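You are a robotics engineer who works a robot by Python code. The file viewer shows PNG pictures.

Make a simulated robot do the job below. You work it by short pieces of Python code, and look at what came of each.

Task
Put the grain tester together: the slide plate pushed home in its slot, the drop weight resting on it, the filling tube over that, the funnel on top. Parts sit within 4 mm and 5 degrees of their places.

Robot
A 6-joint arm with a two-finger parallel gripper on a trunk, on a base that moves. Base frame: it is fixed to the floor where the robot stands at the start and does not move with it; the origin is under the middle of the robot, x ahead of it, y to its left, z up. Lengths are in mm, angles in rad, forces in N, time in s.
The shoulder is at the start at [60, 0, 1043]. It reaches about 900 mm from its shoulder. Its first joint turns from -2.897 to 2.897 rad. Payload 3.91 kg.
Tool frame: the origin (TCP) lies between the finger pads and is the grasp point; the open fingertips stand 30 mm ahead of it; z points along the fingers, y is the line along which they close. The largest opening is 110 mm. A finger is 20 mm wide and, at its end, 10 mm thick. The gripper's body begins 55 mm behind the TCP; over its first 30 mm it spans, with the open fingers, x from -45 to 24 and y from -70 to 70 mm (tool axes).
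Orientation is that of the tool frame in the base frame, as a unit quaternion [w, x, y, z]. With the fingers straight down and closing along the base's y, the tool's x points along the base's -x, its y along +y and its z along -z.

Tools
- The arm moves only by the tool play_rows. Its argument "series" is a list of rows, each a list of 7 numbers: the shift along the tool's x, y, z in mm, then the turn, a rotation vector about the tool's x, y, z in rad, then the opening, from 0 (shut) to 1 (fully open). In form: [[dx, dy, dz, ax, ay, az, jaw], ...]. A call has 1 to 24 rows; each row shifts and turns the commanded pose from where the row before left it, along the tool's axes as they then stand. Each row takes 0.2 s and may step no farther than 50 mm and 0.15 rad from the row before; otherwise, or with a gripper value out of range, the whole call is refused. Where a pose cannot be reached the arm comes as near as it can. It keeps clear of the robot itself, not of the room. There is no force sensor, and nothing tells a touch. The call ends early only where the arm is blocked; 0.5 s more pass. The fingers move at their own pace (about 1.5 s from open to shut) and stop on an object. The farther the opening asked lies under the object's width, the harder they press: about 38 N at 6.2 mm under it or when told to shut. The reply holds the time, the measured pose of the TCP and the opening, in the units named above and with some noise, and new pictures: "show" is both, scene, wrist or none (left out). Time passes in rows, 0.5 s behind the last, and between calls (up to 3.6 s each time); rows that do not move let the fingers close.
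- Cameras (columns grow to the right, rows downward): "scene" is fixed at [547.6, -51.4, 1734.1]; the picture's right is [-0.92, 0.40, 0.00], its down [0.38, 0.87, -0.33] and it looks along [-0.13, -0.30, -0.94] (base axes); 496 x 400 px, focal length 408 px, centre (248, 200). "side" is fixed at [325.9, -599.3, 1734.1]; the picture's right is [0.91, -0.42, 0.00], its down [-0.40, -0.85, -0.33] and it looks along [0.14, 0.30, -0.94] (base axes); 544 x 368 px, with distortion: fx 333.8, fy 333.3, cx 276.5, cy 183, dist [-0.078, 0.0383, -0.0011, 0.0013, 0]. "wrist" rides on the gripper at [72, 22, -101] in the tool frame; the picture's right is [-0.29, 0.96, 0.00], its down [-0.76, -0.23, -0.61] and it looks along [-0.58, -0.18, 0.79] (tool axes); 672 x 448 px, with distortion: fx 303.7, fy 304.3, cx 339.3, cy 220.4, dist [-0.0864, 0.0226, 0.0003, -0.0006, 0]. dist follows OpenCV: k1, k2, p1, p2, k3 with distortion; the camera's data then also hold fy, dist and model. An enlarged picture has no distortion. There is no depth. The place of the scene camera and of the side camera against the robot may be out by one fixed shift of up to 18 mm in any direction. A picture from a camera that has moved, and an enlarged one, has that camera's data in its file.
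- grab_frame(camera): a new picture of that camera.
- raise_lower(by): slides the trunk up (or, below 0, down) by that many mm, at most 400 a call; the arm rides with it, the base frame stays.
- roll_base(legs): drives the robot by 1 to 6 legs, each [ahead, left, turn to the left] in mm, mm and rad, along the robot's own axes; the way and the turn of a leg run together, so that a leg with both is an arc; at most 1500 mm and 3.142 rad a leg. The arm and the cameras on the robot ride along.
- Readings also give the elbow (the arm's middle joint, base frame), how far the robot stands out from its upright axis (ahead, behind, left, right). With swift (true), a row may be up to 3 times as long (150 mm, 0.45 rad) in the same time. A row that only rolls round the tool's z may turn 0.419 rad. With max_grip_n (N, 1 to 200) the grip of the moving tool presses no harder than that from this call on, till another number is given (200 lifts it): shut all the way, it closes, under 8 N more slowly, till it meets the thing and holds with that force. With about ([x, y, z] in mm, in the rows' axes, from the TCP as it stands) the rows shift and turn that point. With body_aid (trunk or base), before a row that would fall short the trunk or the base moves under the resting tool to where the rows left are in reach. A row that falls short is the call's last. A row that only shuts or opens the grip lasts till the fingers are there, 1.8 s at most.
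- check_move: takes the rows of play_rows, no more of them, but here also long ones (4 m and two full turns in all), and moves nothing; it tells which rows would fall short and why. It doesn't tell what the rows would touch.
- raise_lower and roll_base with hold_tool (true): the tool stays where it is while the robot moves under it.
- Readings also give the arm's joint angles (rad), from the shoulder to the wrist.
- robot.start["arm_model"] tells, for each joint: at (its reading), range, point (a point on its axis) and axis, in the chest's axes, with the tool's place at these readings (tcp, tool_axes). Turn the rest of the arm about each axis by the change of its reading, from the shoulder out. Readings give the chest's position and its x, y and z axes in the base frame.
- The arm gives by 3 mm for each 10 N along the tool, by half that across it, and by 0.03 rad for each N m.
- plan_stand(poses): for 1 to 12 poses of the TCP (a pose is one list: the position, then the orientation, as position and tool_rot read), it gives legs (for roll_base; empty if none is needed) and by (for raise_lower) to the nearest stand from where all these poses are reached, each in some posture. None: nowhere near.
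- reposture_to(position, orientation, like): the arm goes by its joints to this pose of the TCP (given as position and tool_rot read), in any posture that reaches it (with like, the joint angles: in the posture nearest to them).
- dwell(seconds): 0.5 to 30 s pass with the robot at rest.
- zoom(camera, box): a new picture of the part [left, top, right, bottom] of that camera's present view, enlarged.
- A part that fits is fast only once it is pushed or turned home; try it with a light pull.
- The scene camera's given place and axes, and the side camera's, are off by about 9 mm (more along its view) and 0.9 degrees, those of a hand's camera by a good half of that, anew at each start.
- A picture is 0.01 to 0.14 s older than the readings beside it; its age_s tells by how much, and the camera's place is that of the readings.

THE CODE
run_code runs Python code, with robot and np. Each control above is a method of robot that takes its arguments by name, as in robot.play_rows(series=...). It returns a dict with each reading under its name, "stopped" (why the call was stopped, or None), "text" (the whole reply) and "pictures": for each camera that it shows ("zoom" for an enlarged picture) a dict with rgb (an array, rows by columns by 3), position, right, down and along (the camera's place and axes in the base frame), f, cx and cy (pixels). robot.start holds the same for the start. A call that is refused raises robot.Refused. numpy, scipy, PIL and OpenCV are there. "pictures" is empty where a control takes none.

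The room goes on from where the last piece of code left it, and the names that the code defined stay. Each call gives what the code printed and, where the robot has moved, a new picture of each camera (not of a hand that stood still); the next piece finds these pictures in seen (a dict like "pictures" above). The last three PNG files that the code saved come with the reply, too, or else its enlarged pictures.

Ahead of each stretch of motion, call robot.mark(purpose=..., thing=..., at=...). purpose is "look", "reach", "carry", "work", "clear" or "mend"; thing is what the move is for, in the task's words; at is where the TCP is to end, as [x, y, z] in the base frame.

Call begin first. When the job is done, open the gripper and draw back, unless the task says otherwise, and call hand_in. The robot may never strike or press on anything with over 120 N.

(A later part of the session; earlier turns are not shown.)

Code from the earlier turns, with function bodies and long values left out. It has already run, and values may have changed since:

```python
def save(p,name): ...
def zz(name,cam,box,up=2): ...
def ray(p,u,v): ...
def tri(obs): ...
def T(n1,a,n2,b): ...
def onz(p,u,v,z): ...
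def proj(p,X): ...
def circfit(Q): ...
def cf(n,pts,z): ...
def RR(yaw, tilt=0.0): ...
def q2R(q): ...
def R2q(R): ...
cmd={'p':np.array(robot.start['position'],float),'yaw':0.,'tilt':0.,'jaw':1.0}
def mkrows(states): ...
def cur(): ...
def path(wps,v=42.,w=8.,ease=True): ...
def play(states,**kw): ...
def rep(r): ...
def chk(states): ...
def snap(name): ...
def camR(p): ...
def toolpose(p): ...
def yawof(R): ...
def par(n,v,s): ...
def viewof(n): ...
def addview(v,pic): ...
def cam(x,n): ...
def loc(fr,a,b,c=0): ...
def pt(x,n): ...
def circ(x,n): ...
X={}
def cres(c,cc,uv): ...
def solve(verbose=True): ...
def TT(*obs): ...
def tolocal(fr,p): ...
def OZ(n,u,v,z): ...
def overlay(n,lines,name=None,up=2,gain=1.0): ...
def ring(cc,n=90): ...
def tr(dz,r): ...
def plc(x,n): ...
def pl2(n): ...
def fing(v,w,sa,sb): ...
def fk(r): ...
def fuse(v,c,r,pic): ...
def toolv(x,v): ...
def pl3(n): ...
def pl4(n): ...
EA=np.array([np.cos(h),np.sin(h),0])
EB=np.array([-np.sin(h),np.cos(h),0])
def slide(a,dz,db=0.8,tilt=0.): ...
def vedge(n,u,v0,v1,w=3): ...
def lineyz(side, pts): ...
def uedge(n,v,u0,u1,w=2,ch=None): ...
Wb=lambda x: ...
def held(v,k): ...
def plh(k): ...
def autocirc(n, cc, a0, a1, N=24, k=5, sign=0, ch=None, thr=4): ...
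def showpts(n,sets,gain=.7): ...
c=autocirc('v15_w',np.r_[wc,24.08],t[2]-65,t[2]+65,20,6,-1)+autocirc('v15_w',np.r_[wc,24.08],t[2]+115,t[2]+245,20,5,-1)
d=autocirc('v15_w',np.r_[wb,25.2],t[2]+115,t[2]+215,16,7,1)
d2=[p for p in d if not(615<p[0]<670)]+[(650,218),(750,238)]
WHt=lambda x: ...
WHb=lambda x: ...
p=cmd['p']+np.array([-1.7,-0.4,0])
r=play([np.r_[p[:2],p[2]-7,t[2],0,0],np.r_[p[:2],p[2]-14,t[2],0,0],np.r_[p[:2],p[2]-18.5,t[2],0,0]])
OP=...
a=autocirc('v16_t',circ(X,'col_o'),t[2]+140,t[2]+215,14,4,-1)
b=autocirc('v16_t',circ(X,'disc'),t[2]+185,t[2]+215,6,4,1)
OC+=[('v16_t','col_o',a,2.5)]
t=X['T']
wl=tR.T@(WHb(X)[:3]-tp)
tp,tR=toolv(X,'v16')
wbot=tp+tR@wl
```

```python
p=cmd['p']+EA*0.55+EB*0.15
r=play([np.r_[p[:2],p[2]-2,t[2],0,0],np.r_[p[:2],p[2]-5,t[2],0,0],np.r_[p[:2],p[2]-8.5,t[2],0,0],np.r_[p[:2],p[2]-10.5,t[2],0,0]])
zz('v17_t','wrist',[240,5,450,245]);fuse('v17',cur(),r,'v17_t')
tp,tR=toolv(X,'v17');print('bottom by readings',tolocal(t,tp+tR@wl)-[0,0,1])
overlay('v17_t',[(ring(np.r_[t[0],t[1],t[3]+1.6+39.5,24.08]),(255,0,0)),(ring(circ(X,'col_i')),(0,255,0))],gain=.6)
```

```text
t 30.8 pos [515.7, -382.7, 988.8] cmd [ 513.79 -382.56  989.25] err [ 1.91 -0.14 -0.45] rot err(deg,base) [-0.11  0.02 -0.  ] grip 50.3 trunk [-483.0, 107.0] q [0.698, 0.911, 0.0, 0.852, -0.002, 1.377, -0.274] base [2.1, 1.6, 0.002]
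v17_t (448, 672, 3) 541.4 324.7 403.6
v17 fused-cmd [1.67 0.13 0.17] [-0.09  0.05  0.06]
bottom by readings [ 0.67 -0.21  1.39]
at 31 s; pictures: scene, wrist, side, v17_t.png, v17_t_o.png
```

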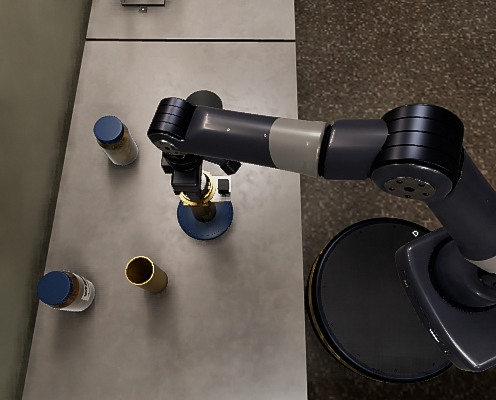

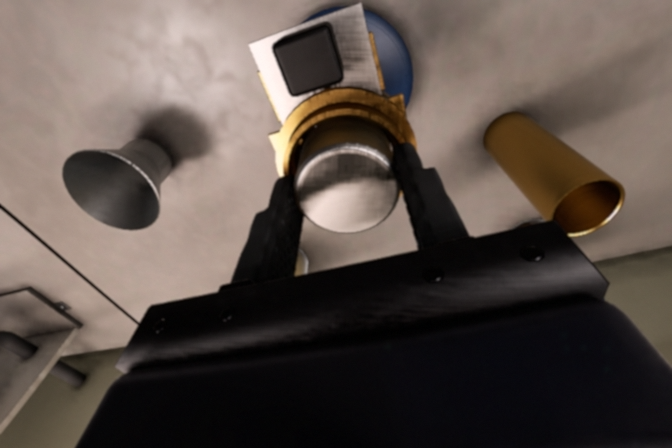

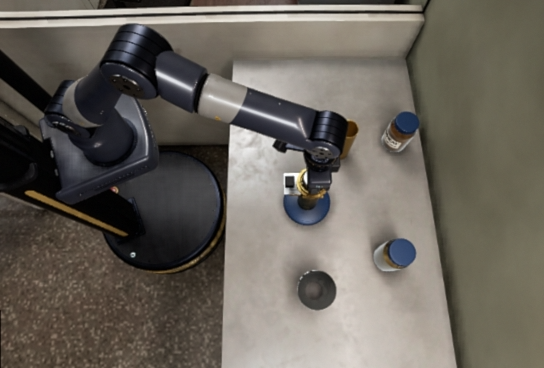

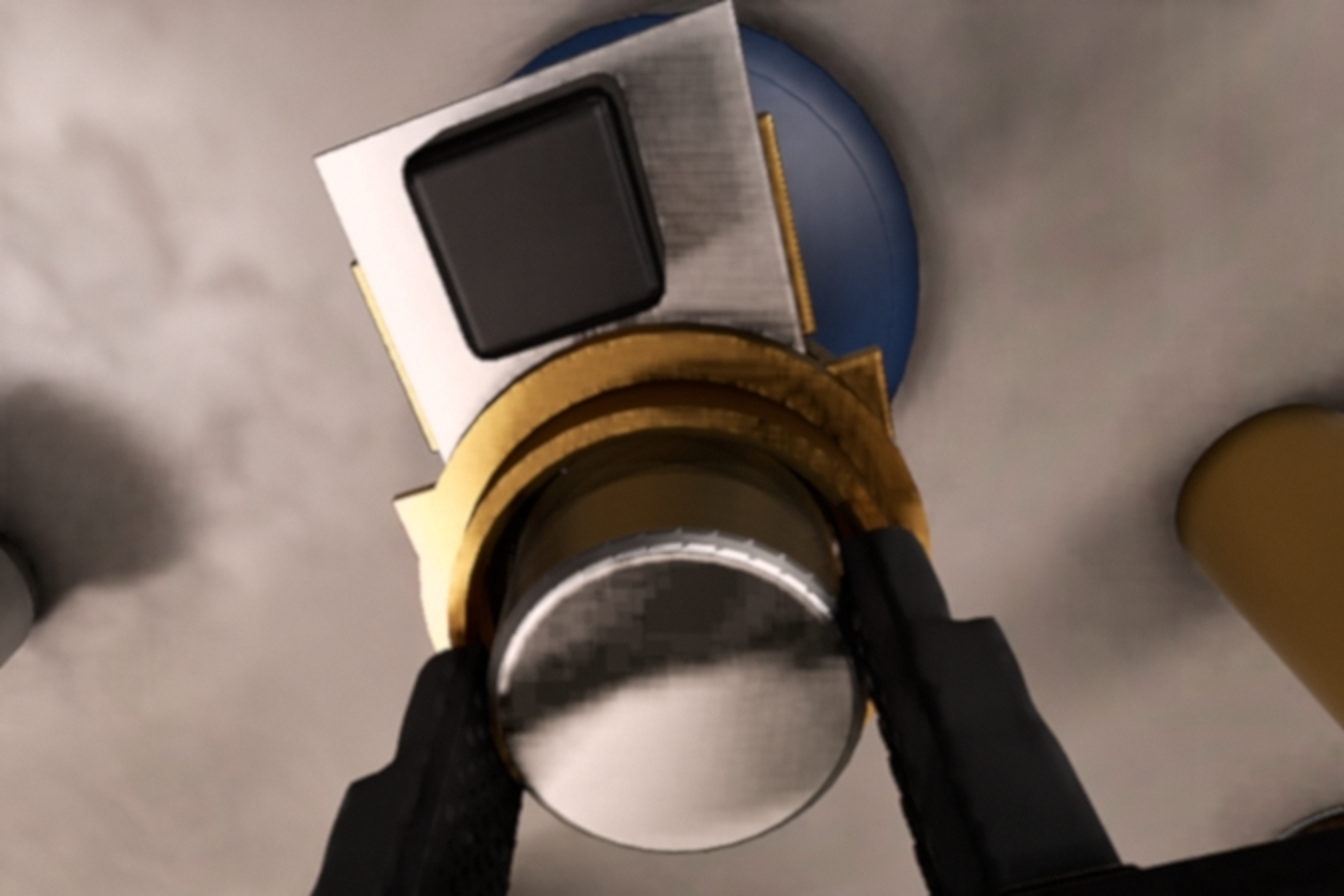

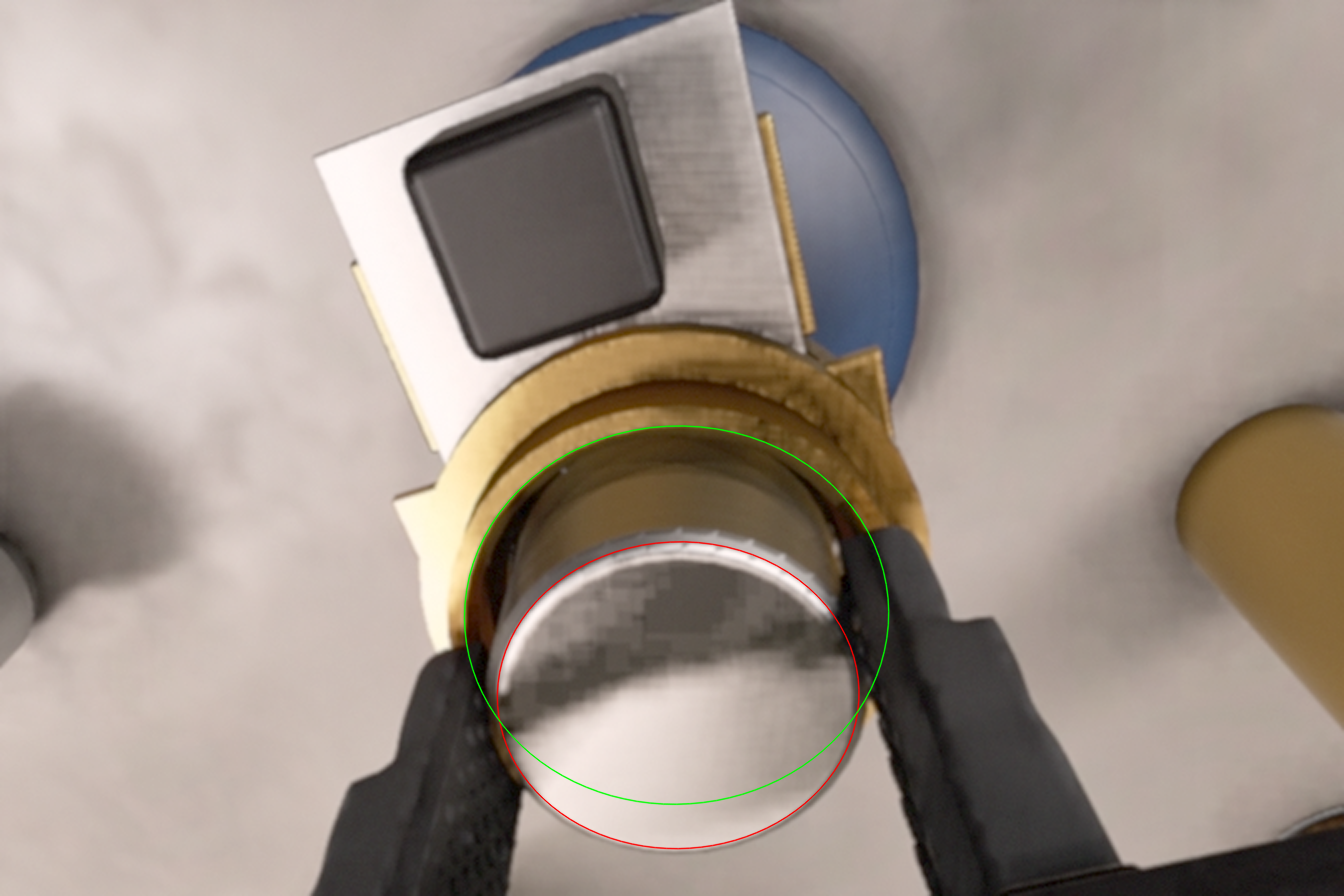

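```python
U=X['U'];p=cmd['p'].copy()
UG=np.array([U[0]-0.9,U[1]+0.1,U[2]-14]);TU=5.
ZU=RR(t[2],TU)[:,2]
chk([np.r_[UG-ZU*62,t[2],TU,.8],np.r_[UG,t[2],TU,.8],np.r_[680,-278,960,t[2],TU,.8],np.r_[600,-328,1125,t[2],TU,.8],np.r_[515,-382,1125,t[2],TU,.8],np.r_[515,-382,1078,t[2],TU,.8]])
robot.mark(purpose='clear',thing='drop weight',at=[float(p[0]),float(p[1]),1020.])
s1=np.r_[p,t[2],0,0.64]
sv=cur();cmd['jaw']=0.64
st=path([[p[0]+1,p[1]+1,1018,t[2],0,.72],[600,-328,1022,t[2],3,.8],[*(UG-ZU*100),t[2],TU,.8],[*(UG-ZU*62),t[2],TU,.8]],v=40)
cmd['jaw']=sv[5]
for s in st: print(tolocal(t,s[:3]-[0,0,30]),s[3:])
```

```text
every row is in reach
[-1.53 -0.54 44.86] [-24.35   0.     0.69]
[14.94 24.44 57.07] [-24.35   0.88   0.77]
[36.57 56.54 58.01] [-24.35   2.08   0.79]
[57.29 89.25 58.14] [-24.35   3.14   0.8 ]
[ 75.59 123.03  53.6 ] [-24.35   3.99   0.8 ]
[ 92.82 155.95  42.98] [-24.35   4.74   0.8 ]
[103.03 169.3   12.05] [-24.35   5.     0.8 ]
[104.1  168.56  -7.26] [-24.35   5.     0.8 ]
at 31 s; pictures: scene, wrist, side
```

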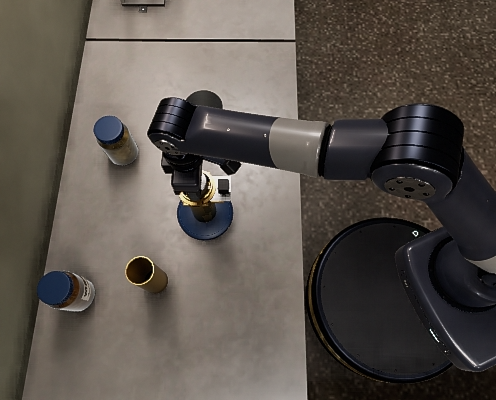

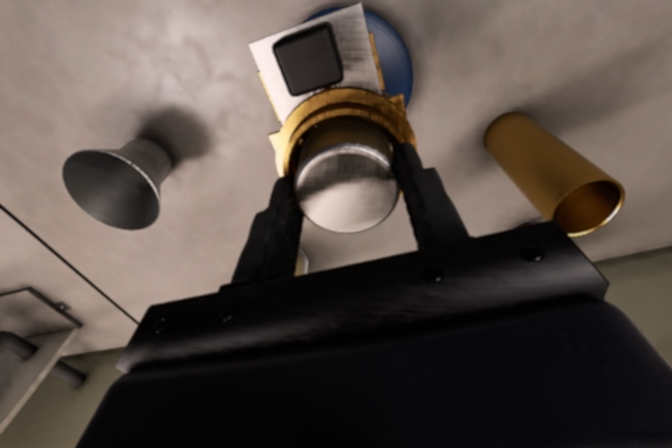

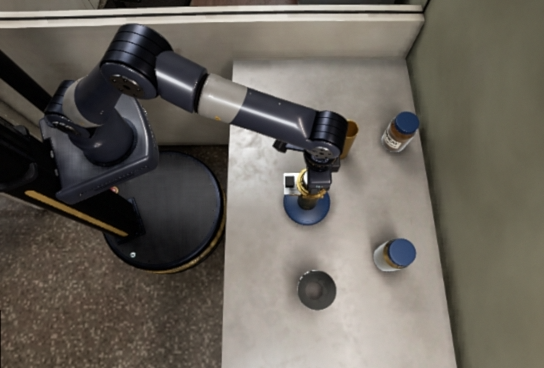

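```python
play([s1])
robot.mark(purpose='reach',thing='filling tube',at=[float(a) for a in UG])
r=play(st)
zz('v18_u','wrist',[255,45,435,240]);fuse('v18',cur(),r,'v18_u')
zz('sc_18','scene',[160,150,243,217]);zz('sd_18','side',[268,150,359,211])
```

```text
t 31.3 pos [514.9, -384.1, 989.4] cmd [ 513.79 -382.56  989.25] err [ 1.11 -1.54  0.15] rot err(deg,base) [-0.09  0.14 -0.  ] grip 70.2 trunk [-483.0, 107.0] q [0.698, 0.913, 0.0, 0.852, -0.002, 1.377, -0.274] base [2.1, 1.6, 0.002]
t 33.5 pos [681.2, -271.5, 957.4] cmd [ 680.07 -271.72  956.49] err [1.13 0.22 0.91] rot err(deg,base) [ 0.04  0.07 -0.02] grip 87.9 trunk [-483.0, 107.0] q [0.412, 1.18, 0.0, 0.445, 0.0, 1.431, 0.014] base [2.1, 1.6, 0.002]
v18_u (448, 672, 3) 675.4 322.4 404.0
v18 fused-cmd [ 0.97  0.16 -0.16] [ 0.09  0.13 -0.03]
sc_18 (400, 496, 3) 2435.0 525.6 298.5
sd_18 (371, 544, 3) 1988.1 50.5 200.2
at 34 s; pictures: scene, wrist, side, v18_u.png, sc_18.png, sd_18.png
```

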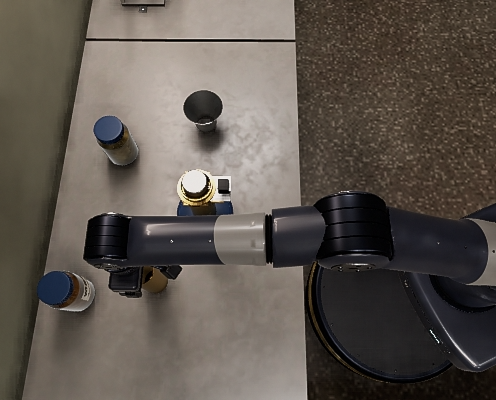

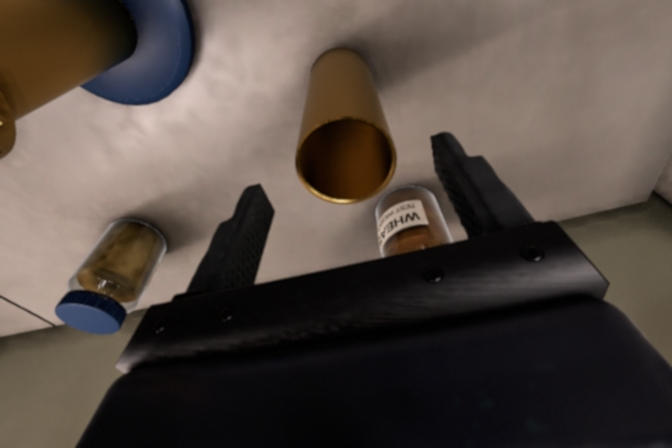

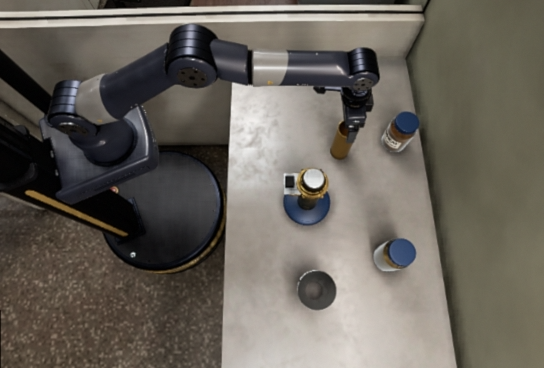

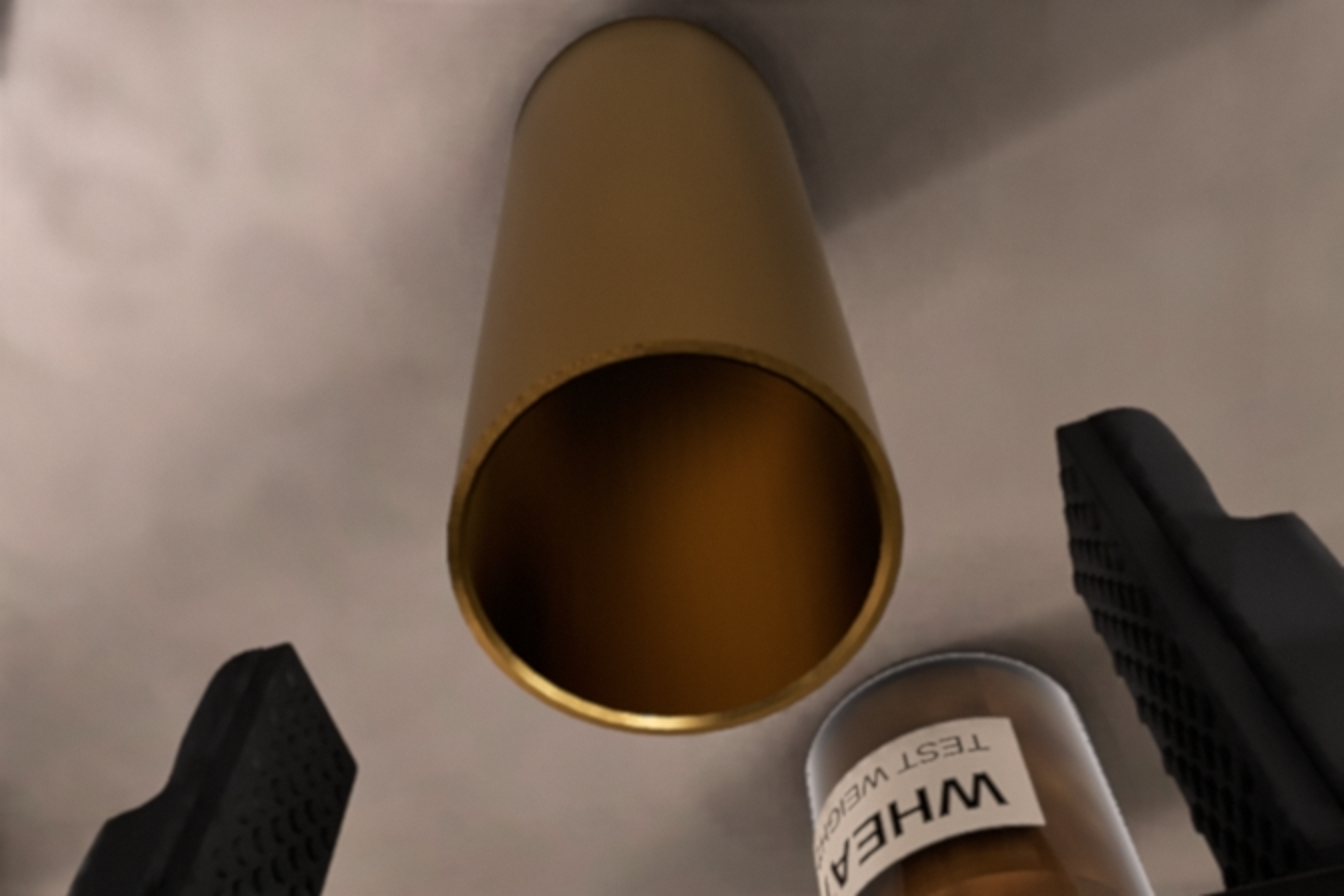

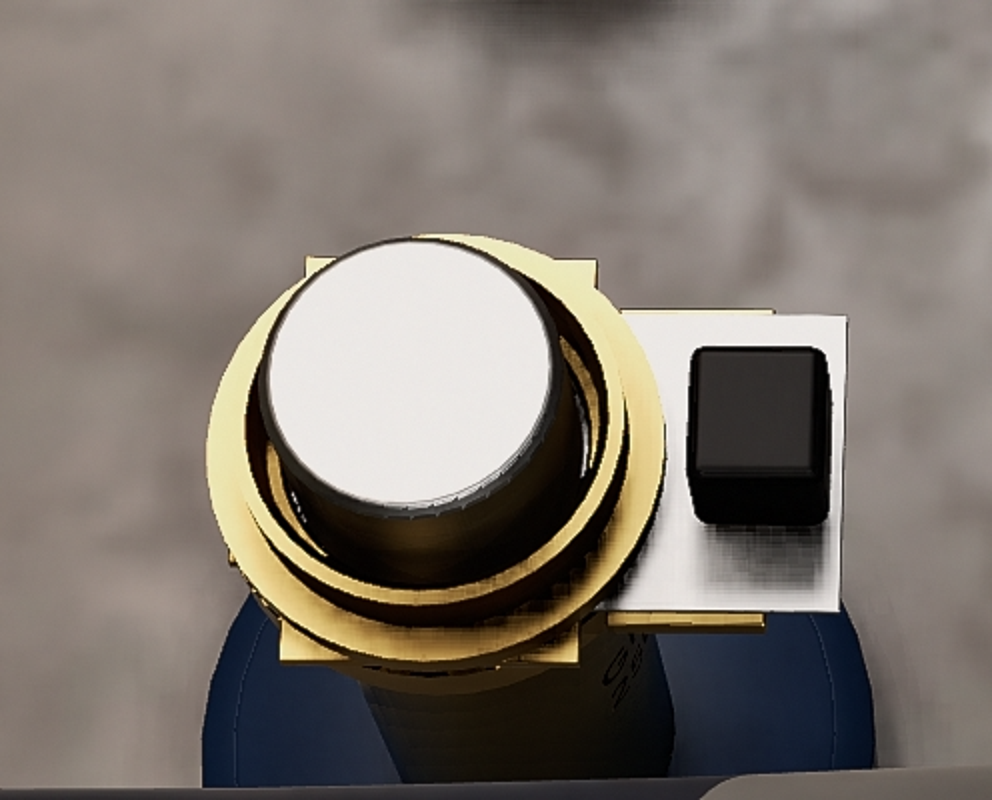

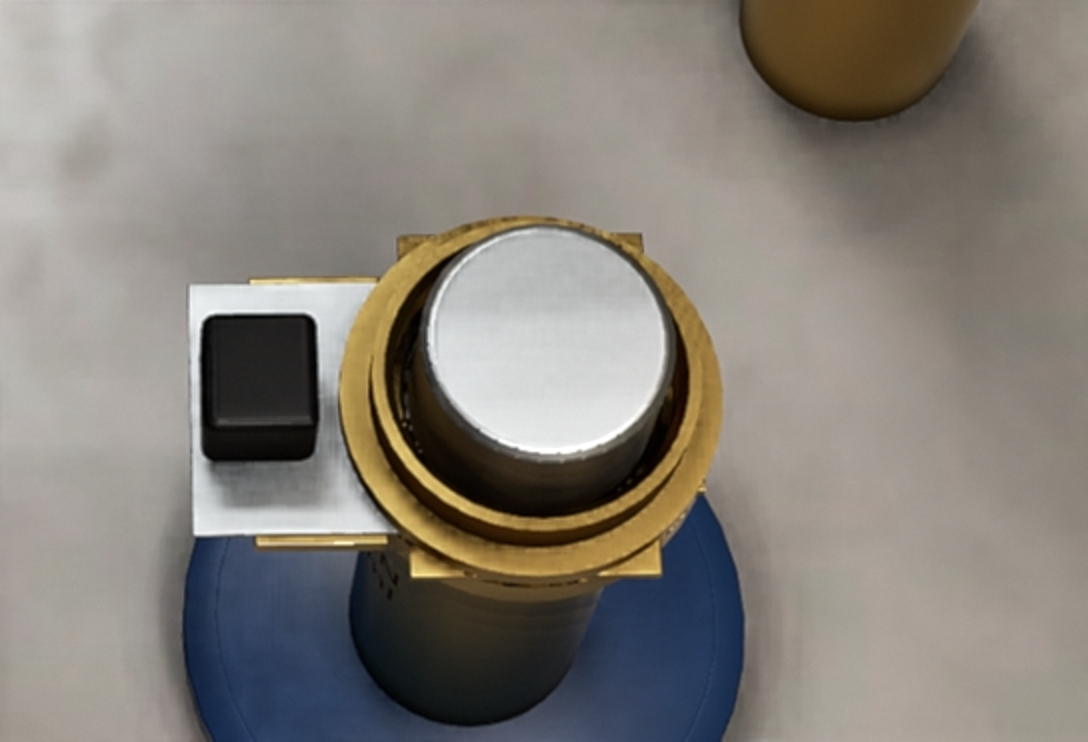

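```python
t=X['T'];wc=np.r_[t[0],t[1],t[3]+41.1,24.08]
a=autocirc('sc_18',wc,0,350,30,5,-1);b=autocirc('sd_18',wc,0,350,30,4,-1)
c=autocirc('v18_u',X['U'],t[2]-100,t[2]+80,24,5,0,ch=[1,0,-1],thr=2)
Ub=lambda x:np.r_[x['U'][:2],x['TZ'][0]+x['Uc'][0],x['U'][3]]
par('Uc',[1.0],2);X['Uc']=np.array([1.0])
d=autocirc('v18_u',Ub(X),t[2]+100,t[2]+230,14,5,-1,ch=[1,0,-1],thr=1.5)
showpts('v18_u',[c,d]);showpts('sc_18',[a])
par('WP',wc[:3],10)
OC+=[('sc_18',lambda x:np.r_[x['WP'],x['W'][3]],a,2),('sd_18',lambda x:np.r_[x['WP'],x['W'][3]],b,2)]
print('tube now',circfit([OZ('v18_u',u,v,X['U'][2]) for u,v in c]),X['U'])
OC+=[('v18_u','U',c,2.5),('v18_u',Ub,d,3)]
solve(False);t=X['T'];print('weight top',tolocal(t,X['WP']),X['U'],X['Uc'],X['p_v18'])
tp,tR=toolv(X,'v18');print('tcp-cmd',tp-cmd['p'])
```

```text
tube now (array([ 686.5 , -274.62]), np.float64(28.85072684346852)) [ 685.89 -274.05  908.72   28.89]
cost 95.53474784689104 783
weight top [ 0.41 -0.23 41.11] [ 686.01 -274.14  908.76   28.89] [0.41] [-0.29  0.31 -0.24 -0.    0.    0.  ]
tcp-cmd [ 0.68  0.48 -0.4 ]
at 34 s; pictures: v18_u_p.png, sc_18_p.png
```

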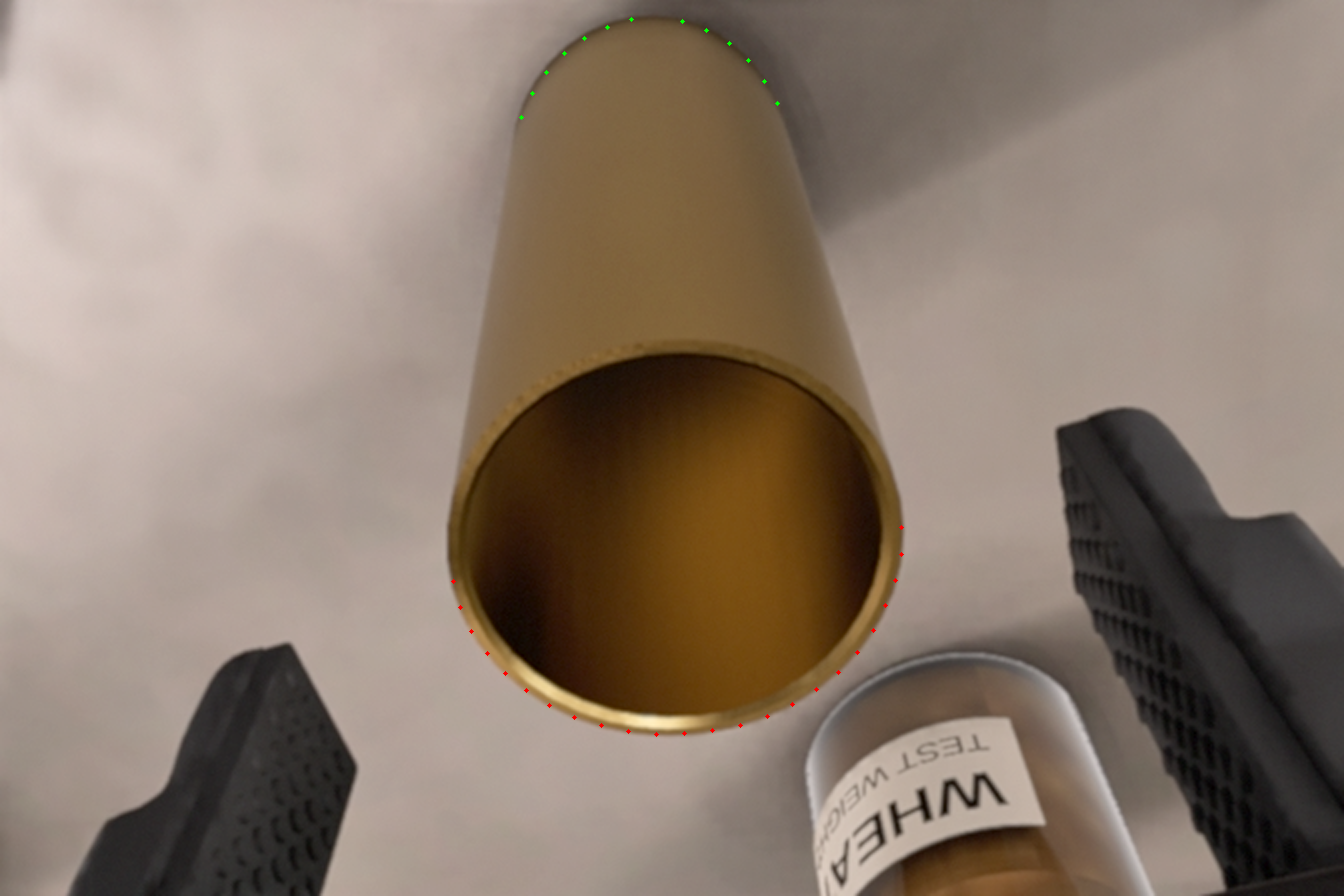

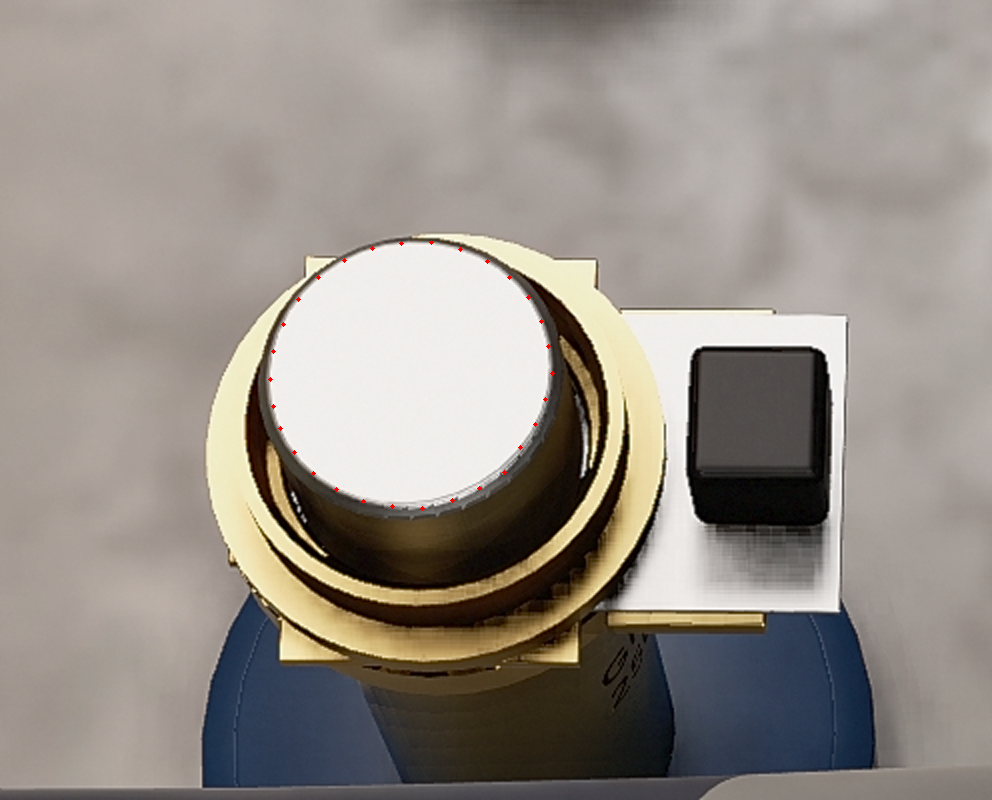

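```python
U=X['U'];UG=np.array([U[0]-0.7,U[1]-0.4,U[2]-13.6])
robot.mark(purpose='reach',thing='filling tube',at=[float(U[0]),float(U[1]),float(U[2]-14)])
r=play([np.r_[UG-ZU*k,t[2],TU,j] for k,j in[(46,.77),(24,.72),(7,.67),(0,.64),(0,0)]])
zz('v19_u','wrist',[245,45,455,275]);fuse('v19',cur(),r,'v19_u')
```

```text
t 35.7 pos [686.3, -275.0, 894.2] cmd [ 685.31 -274.54  895.16] err [ 0.99 -0.46 -0.96] rot err(deg,base) [ 0.06  0.18 -0.01] grip 57.9 trunk [-483.0, 107.0] q [0.412, 1.265, 0.0, 0.459, -0.002, 1.333, 0.014] base [2.1, 1.6, 0.002]
v19_u (448, 672, 3) 572.6 314.2 343.6
v19 fused-cmd [ 1.22  0.03 -0.67] [ 0.04  0.19 -0.01]
at 36 s; pictures: scene, wrist, side, v19_u.png
```

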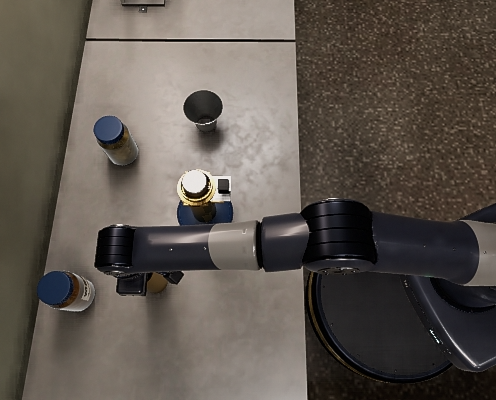

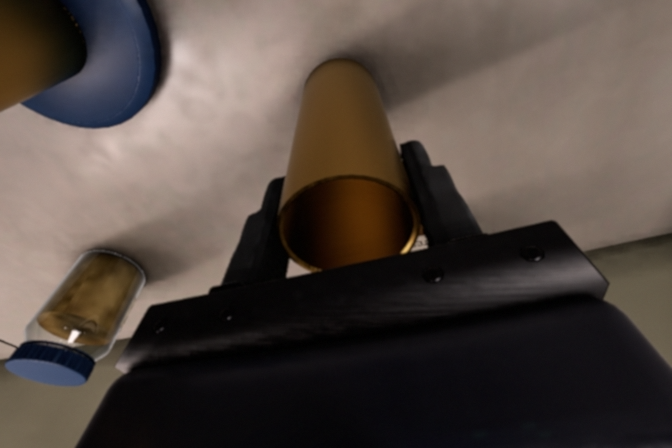

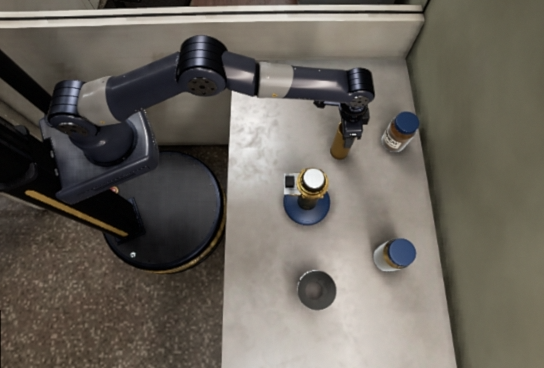

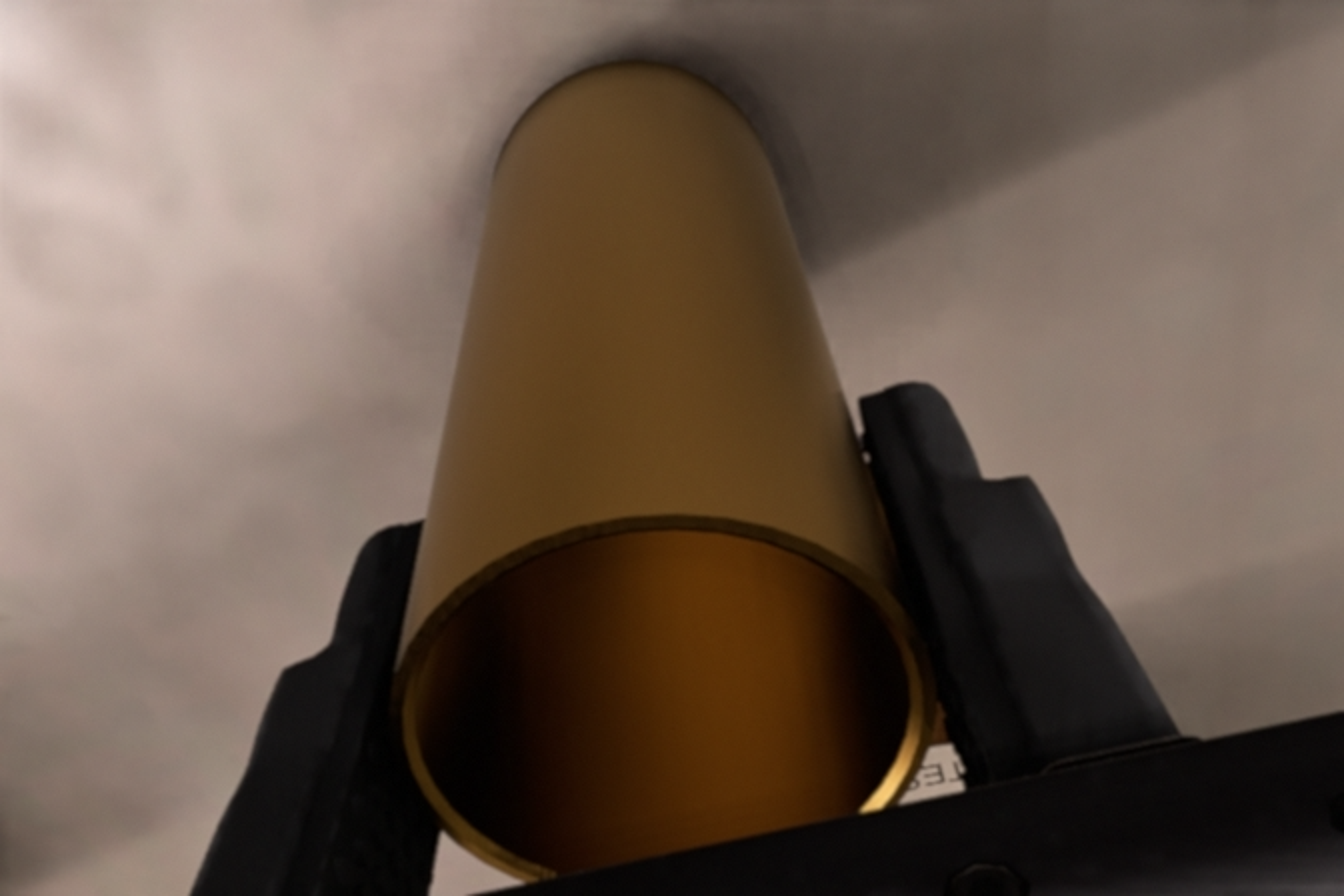

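```python
t=X['T'];tg=[t[0]-0.9,t[1]-0.5,t[3]+48+135.1]
robot.mark(purpose='carry',thing='filling tube',at=[float(t[0]),float(t[1]),float(t[3]+8.8+135.1)])
st=path([[681,-277,935,t[2],TU,0],[628,-310,1080,t[2],TU,0],[565,-351,1134,t[2],TU,0],[*tg,t[2],TU,0]],v=38)
for s in st:
    q=tolocal(t,s[:3]-[0,0,135.1]);print(np.hypot(*q[:2]).round(),q[2].round())
chk(st)
```

```text
199.0 -156.0
193.0 -121.0
184.0 -86.0
171.0 -53.0
155.0 -21.0
135.0 9.0
112.0 35.0
84.0 57.0
49.0 65.0
15.0 56.0
1.0 48.0
every row is in reach
at 36 s; pictures: scene, wrist, side
```

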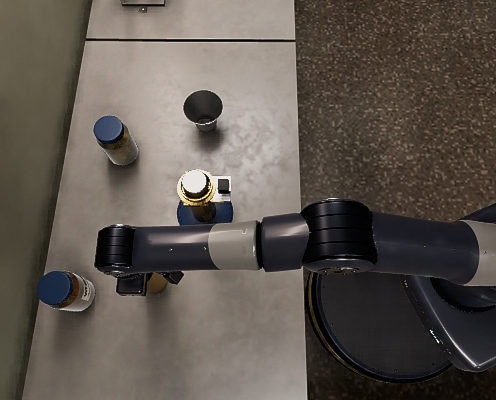

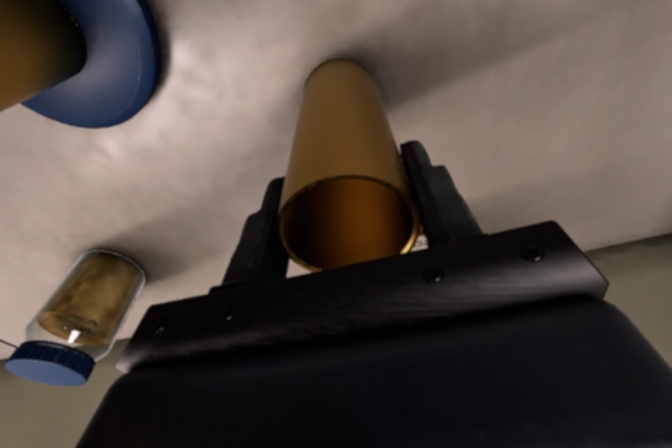

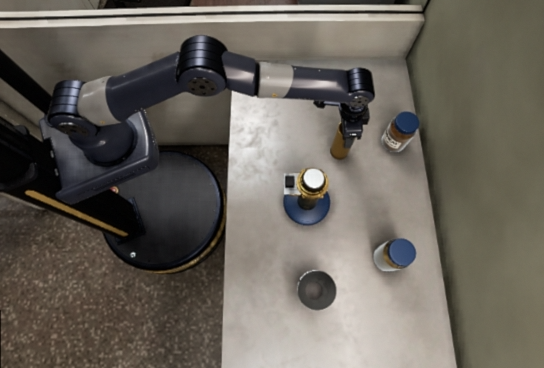

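```python
r=play(st)
zz('v20_u','wrist',[245,45,455,275]);fuse('v20',cur(),r,'v20_u')
zz('v20_t','wrist',[265,0,415,110])
zz('sc_20','scene',[160,150,243,217]);zz('sd_20','side',[268,150,359,211])
```

```text
t 38.3 pos [516.0, -383.1, 1116.8] cmd [ 514.84 -382.91 1116.99] err [ 1.16 -0.19 -0.19] rot err(deg,base) [ 0.06  0.18 -0.03] grip 57.9 trunk [-483.0, 107.0] q [0.707, 0.799, 0.0, 0.67, 0.024, 1.588, -0.279] base [2.1, 1.6, 0.002]
v20_u (448, 672, 3) 572.6 314.2 343.6
v20 fused-cmd [ 1.1  -0.08 -0.39] [ 0.02  0.   -0.05]
v20_t (448, 672, 3) 1139.1 332.5 866.1
sc_20 (400, 496, 3) 2435.0 525.6 298.5
sd_20 (371, 544, 3) 1988.1 50.5 200.2
at 38 s; pictures: scene, wrist, side, v20_t.png, sc_20.png, sd_20.png
```

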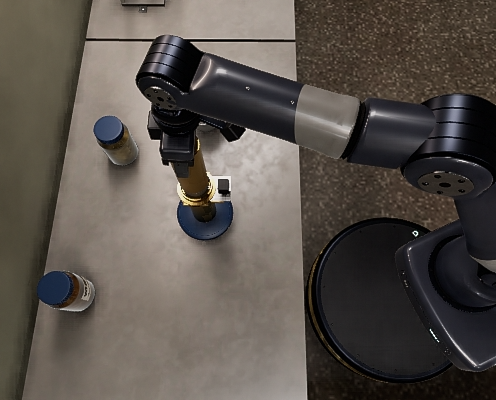

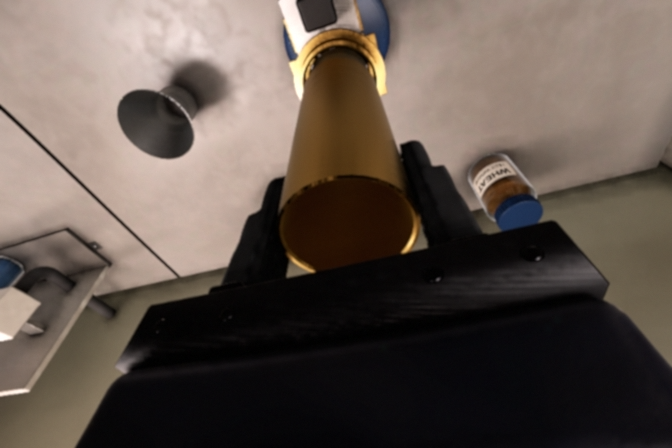

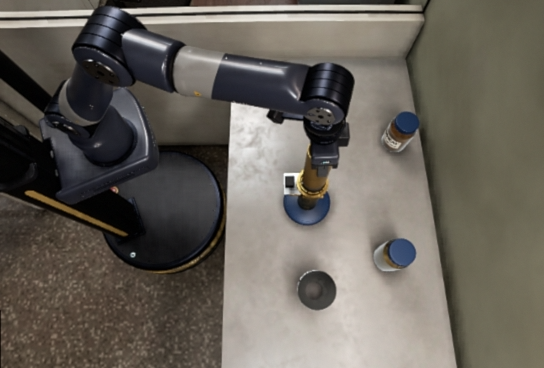

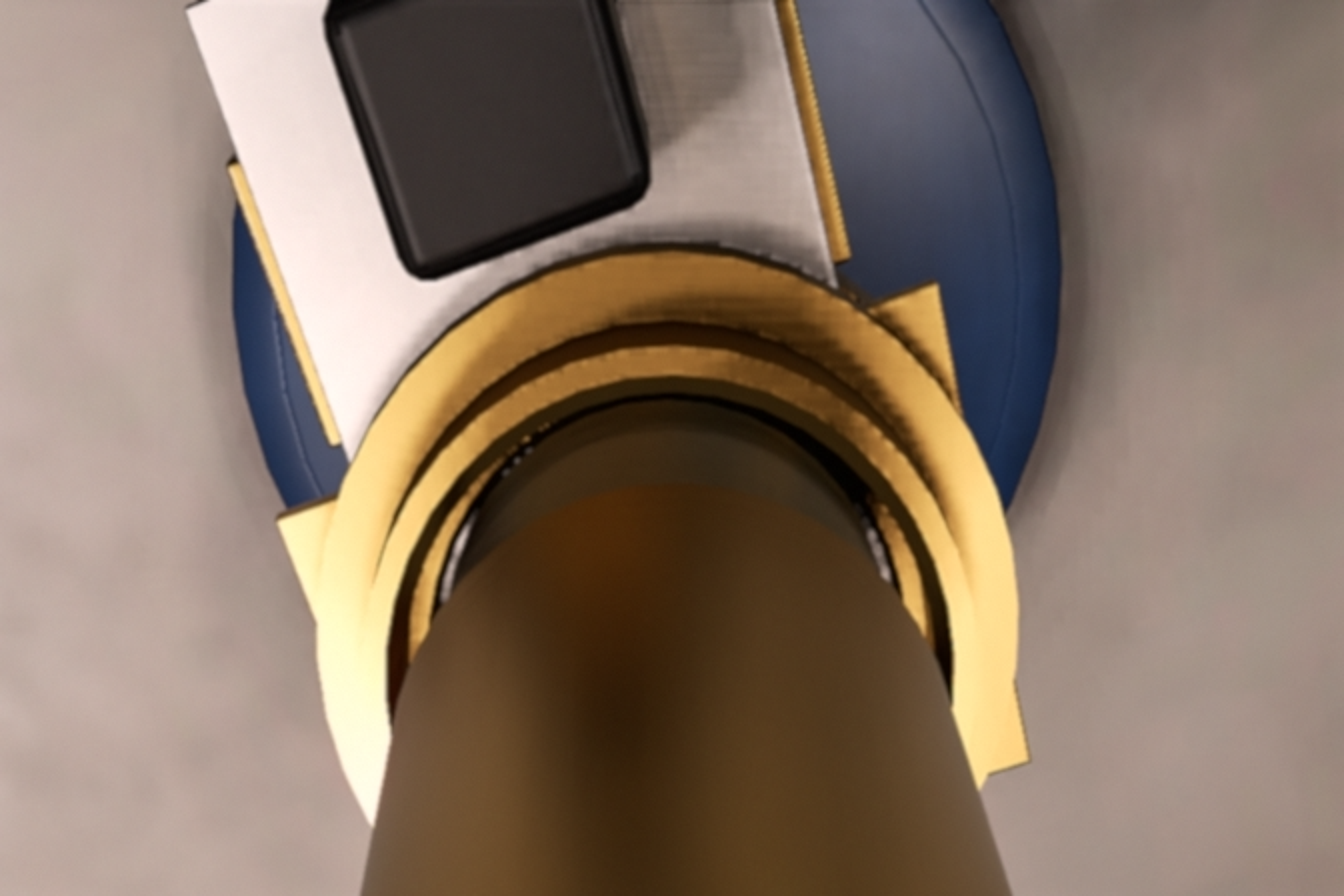

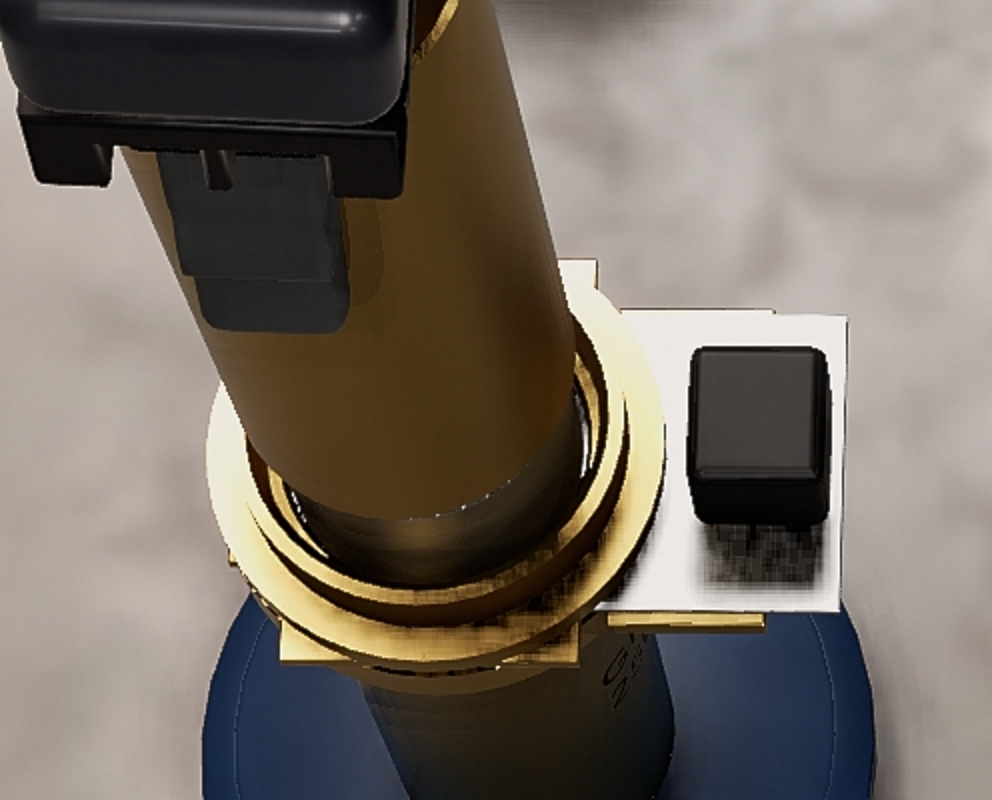

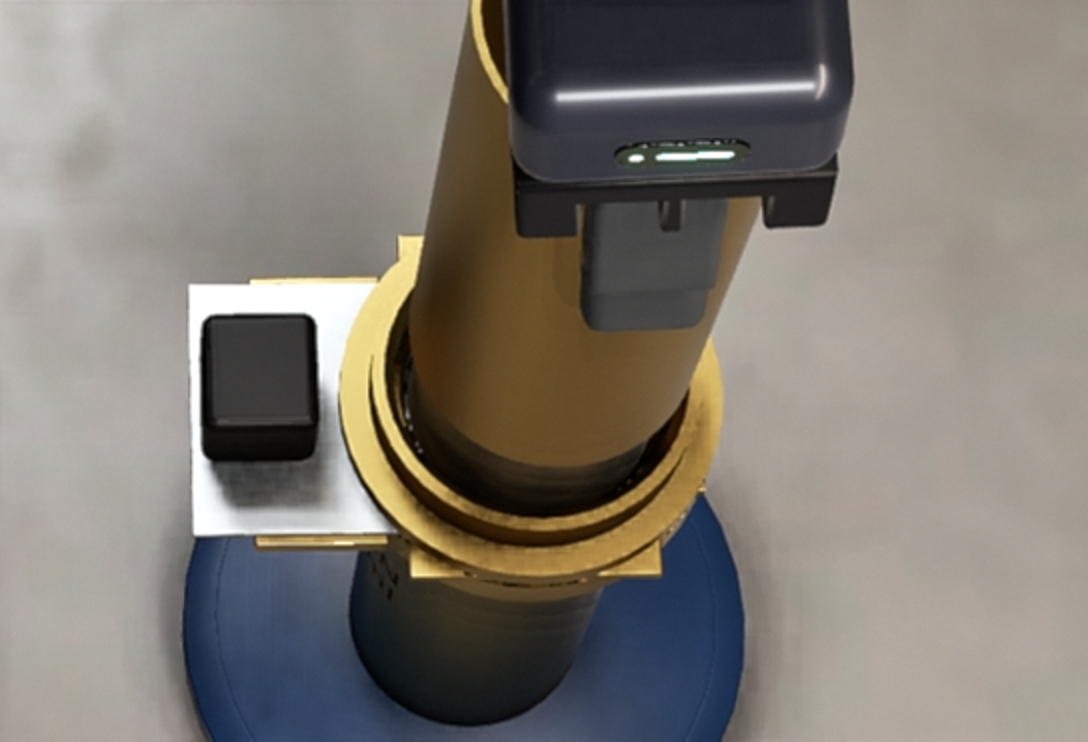

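```python
t=X['T'];bc=np.r_[t[0],t[1],t[3]+48,28.89]
CH=[1,0,-1]
a=autocirc('v20_t',bc,t[2]+115,t[2]+215,16,7,-1,ch=CH,thr=1)
b=autocirc('sc_20',bc,25,145,18,5,-1,ch=CH,thr=1.5)
c=autocirc('sd_20',bc,-190,-75,18,5,-1,ch=CH,thr=1.5)
tc=np.r_[t[0],t[1],t[3]+48+149.3,28.89]
d=autocirc('v20_u',tc,t[2]+110,t[2]+250,20,5,0,thr=1.5)
e=autocirc('v20_t',circ(X,'col_i'),t[2]+85,t[2]+260,26,4,1)
showpts('v20_t',[a,e]);showpts('sc_20',[b]);showpts('v20_u',[d])
```

```text
at 38 s; pictures: v20_t_p.png, sc_20_p.png, v20_u_p.png
```

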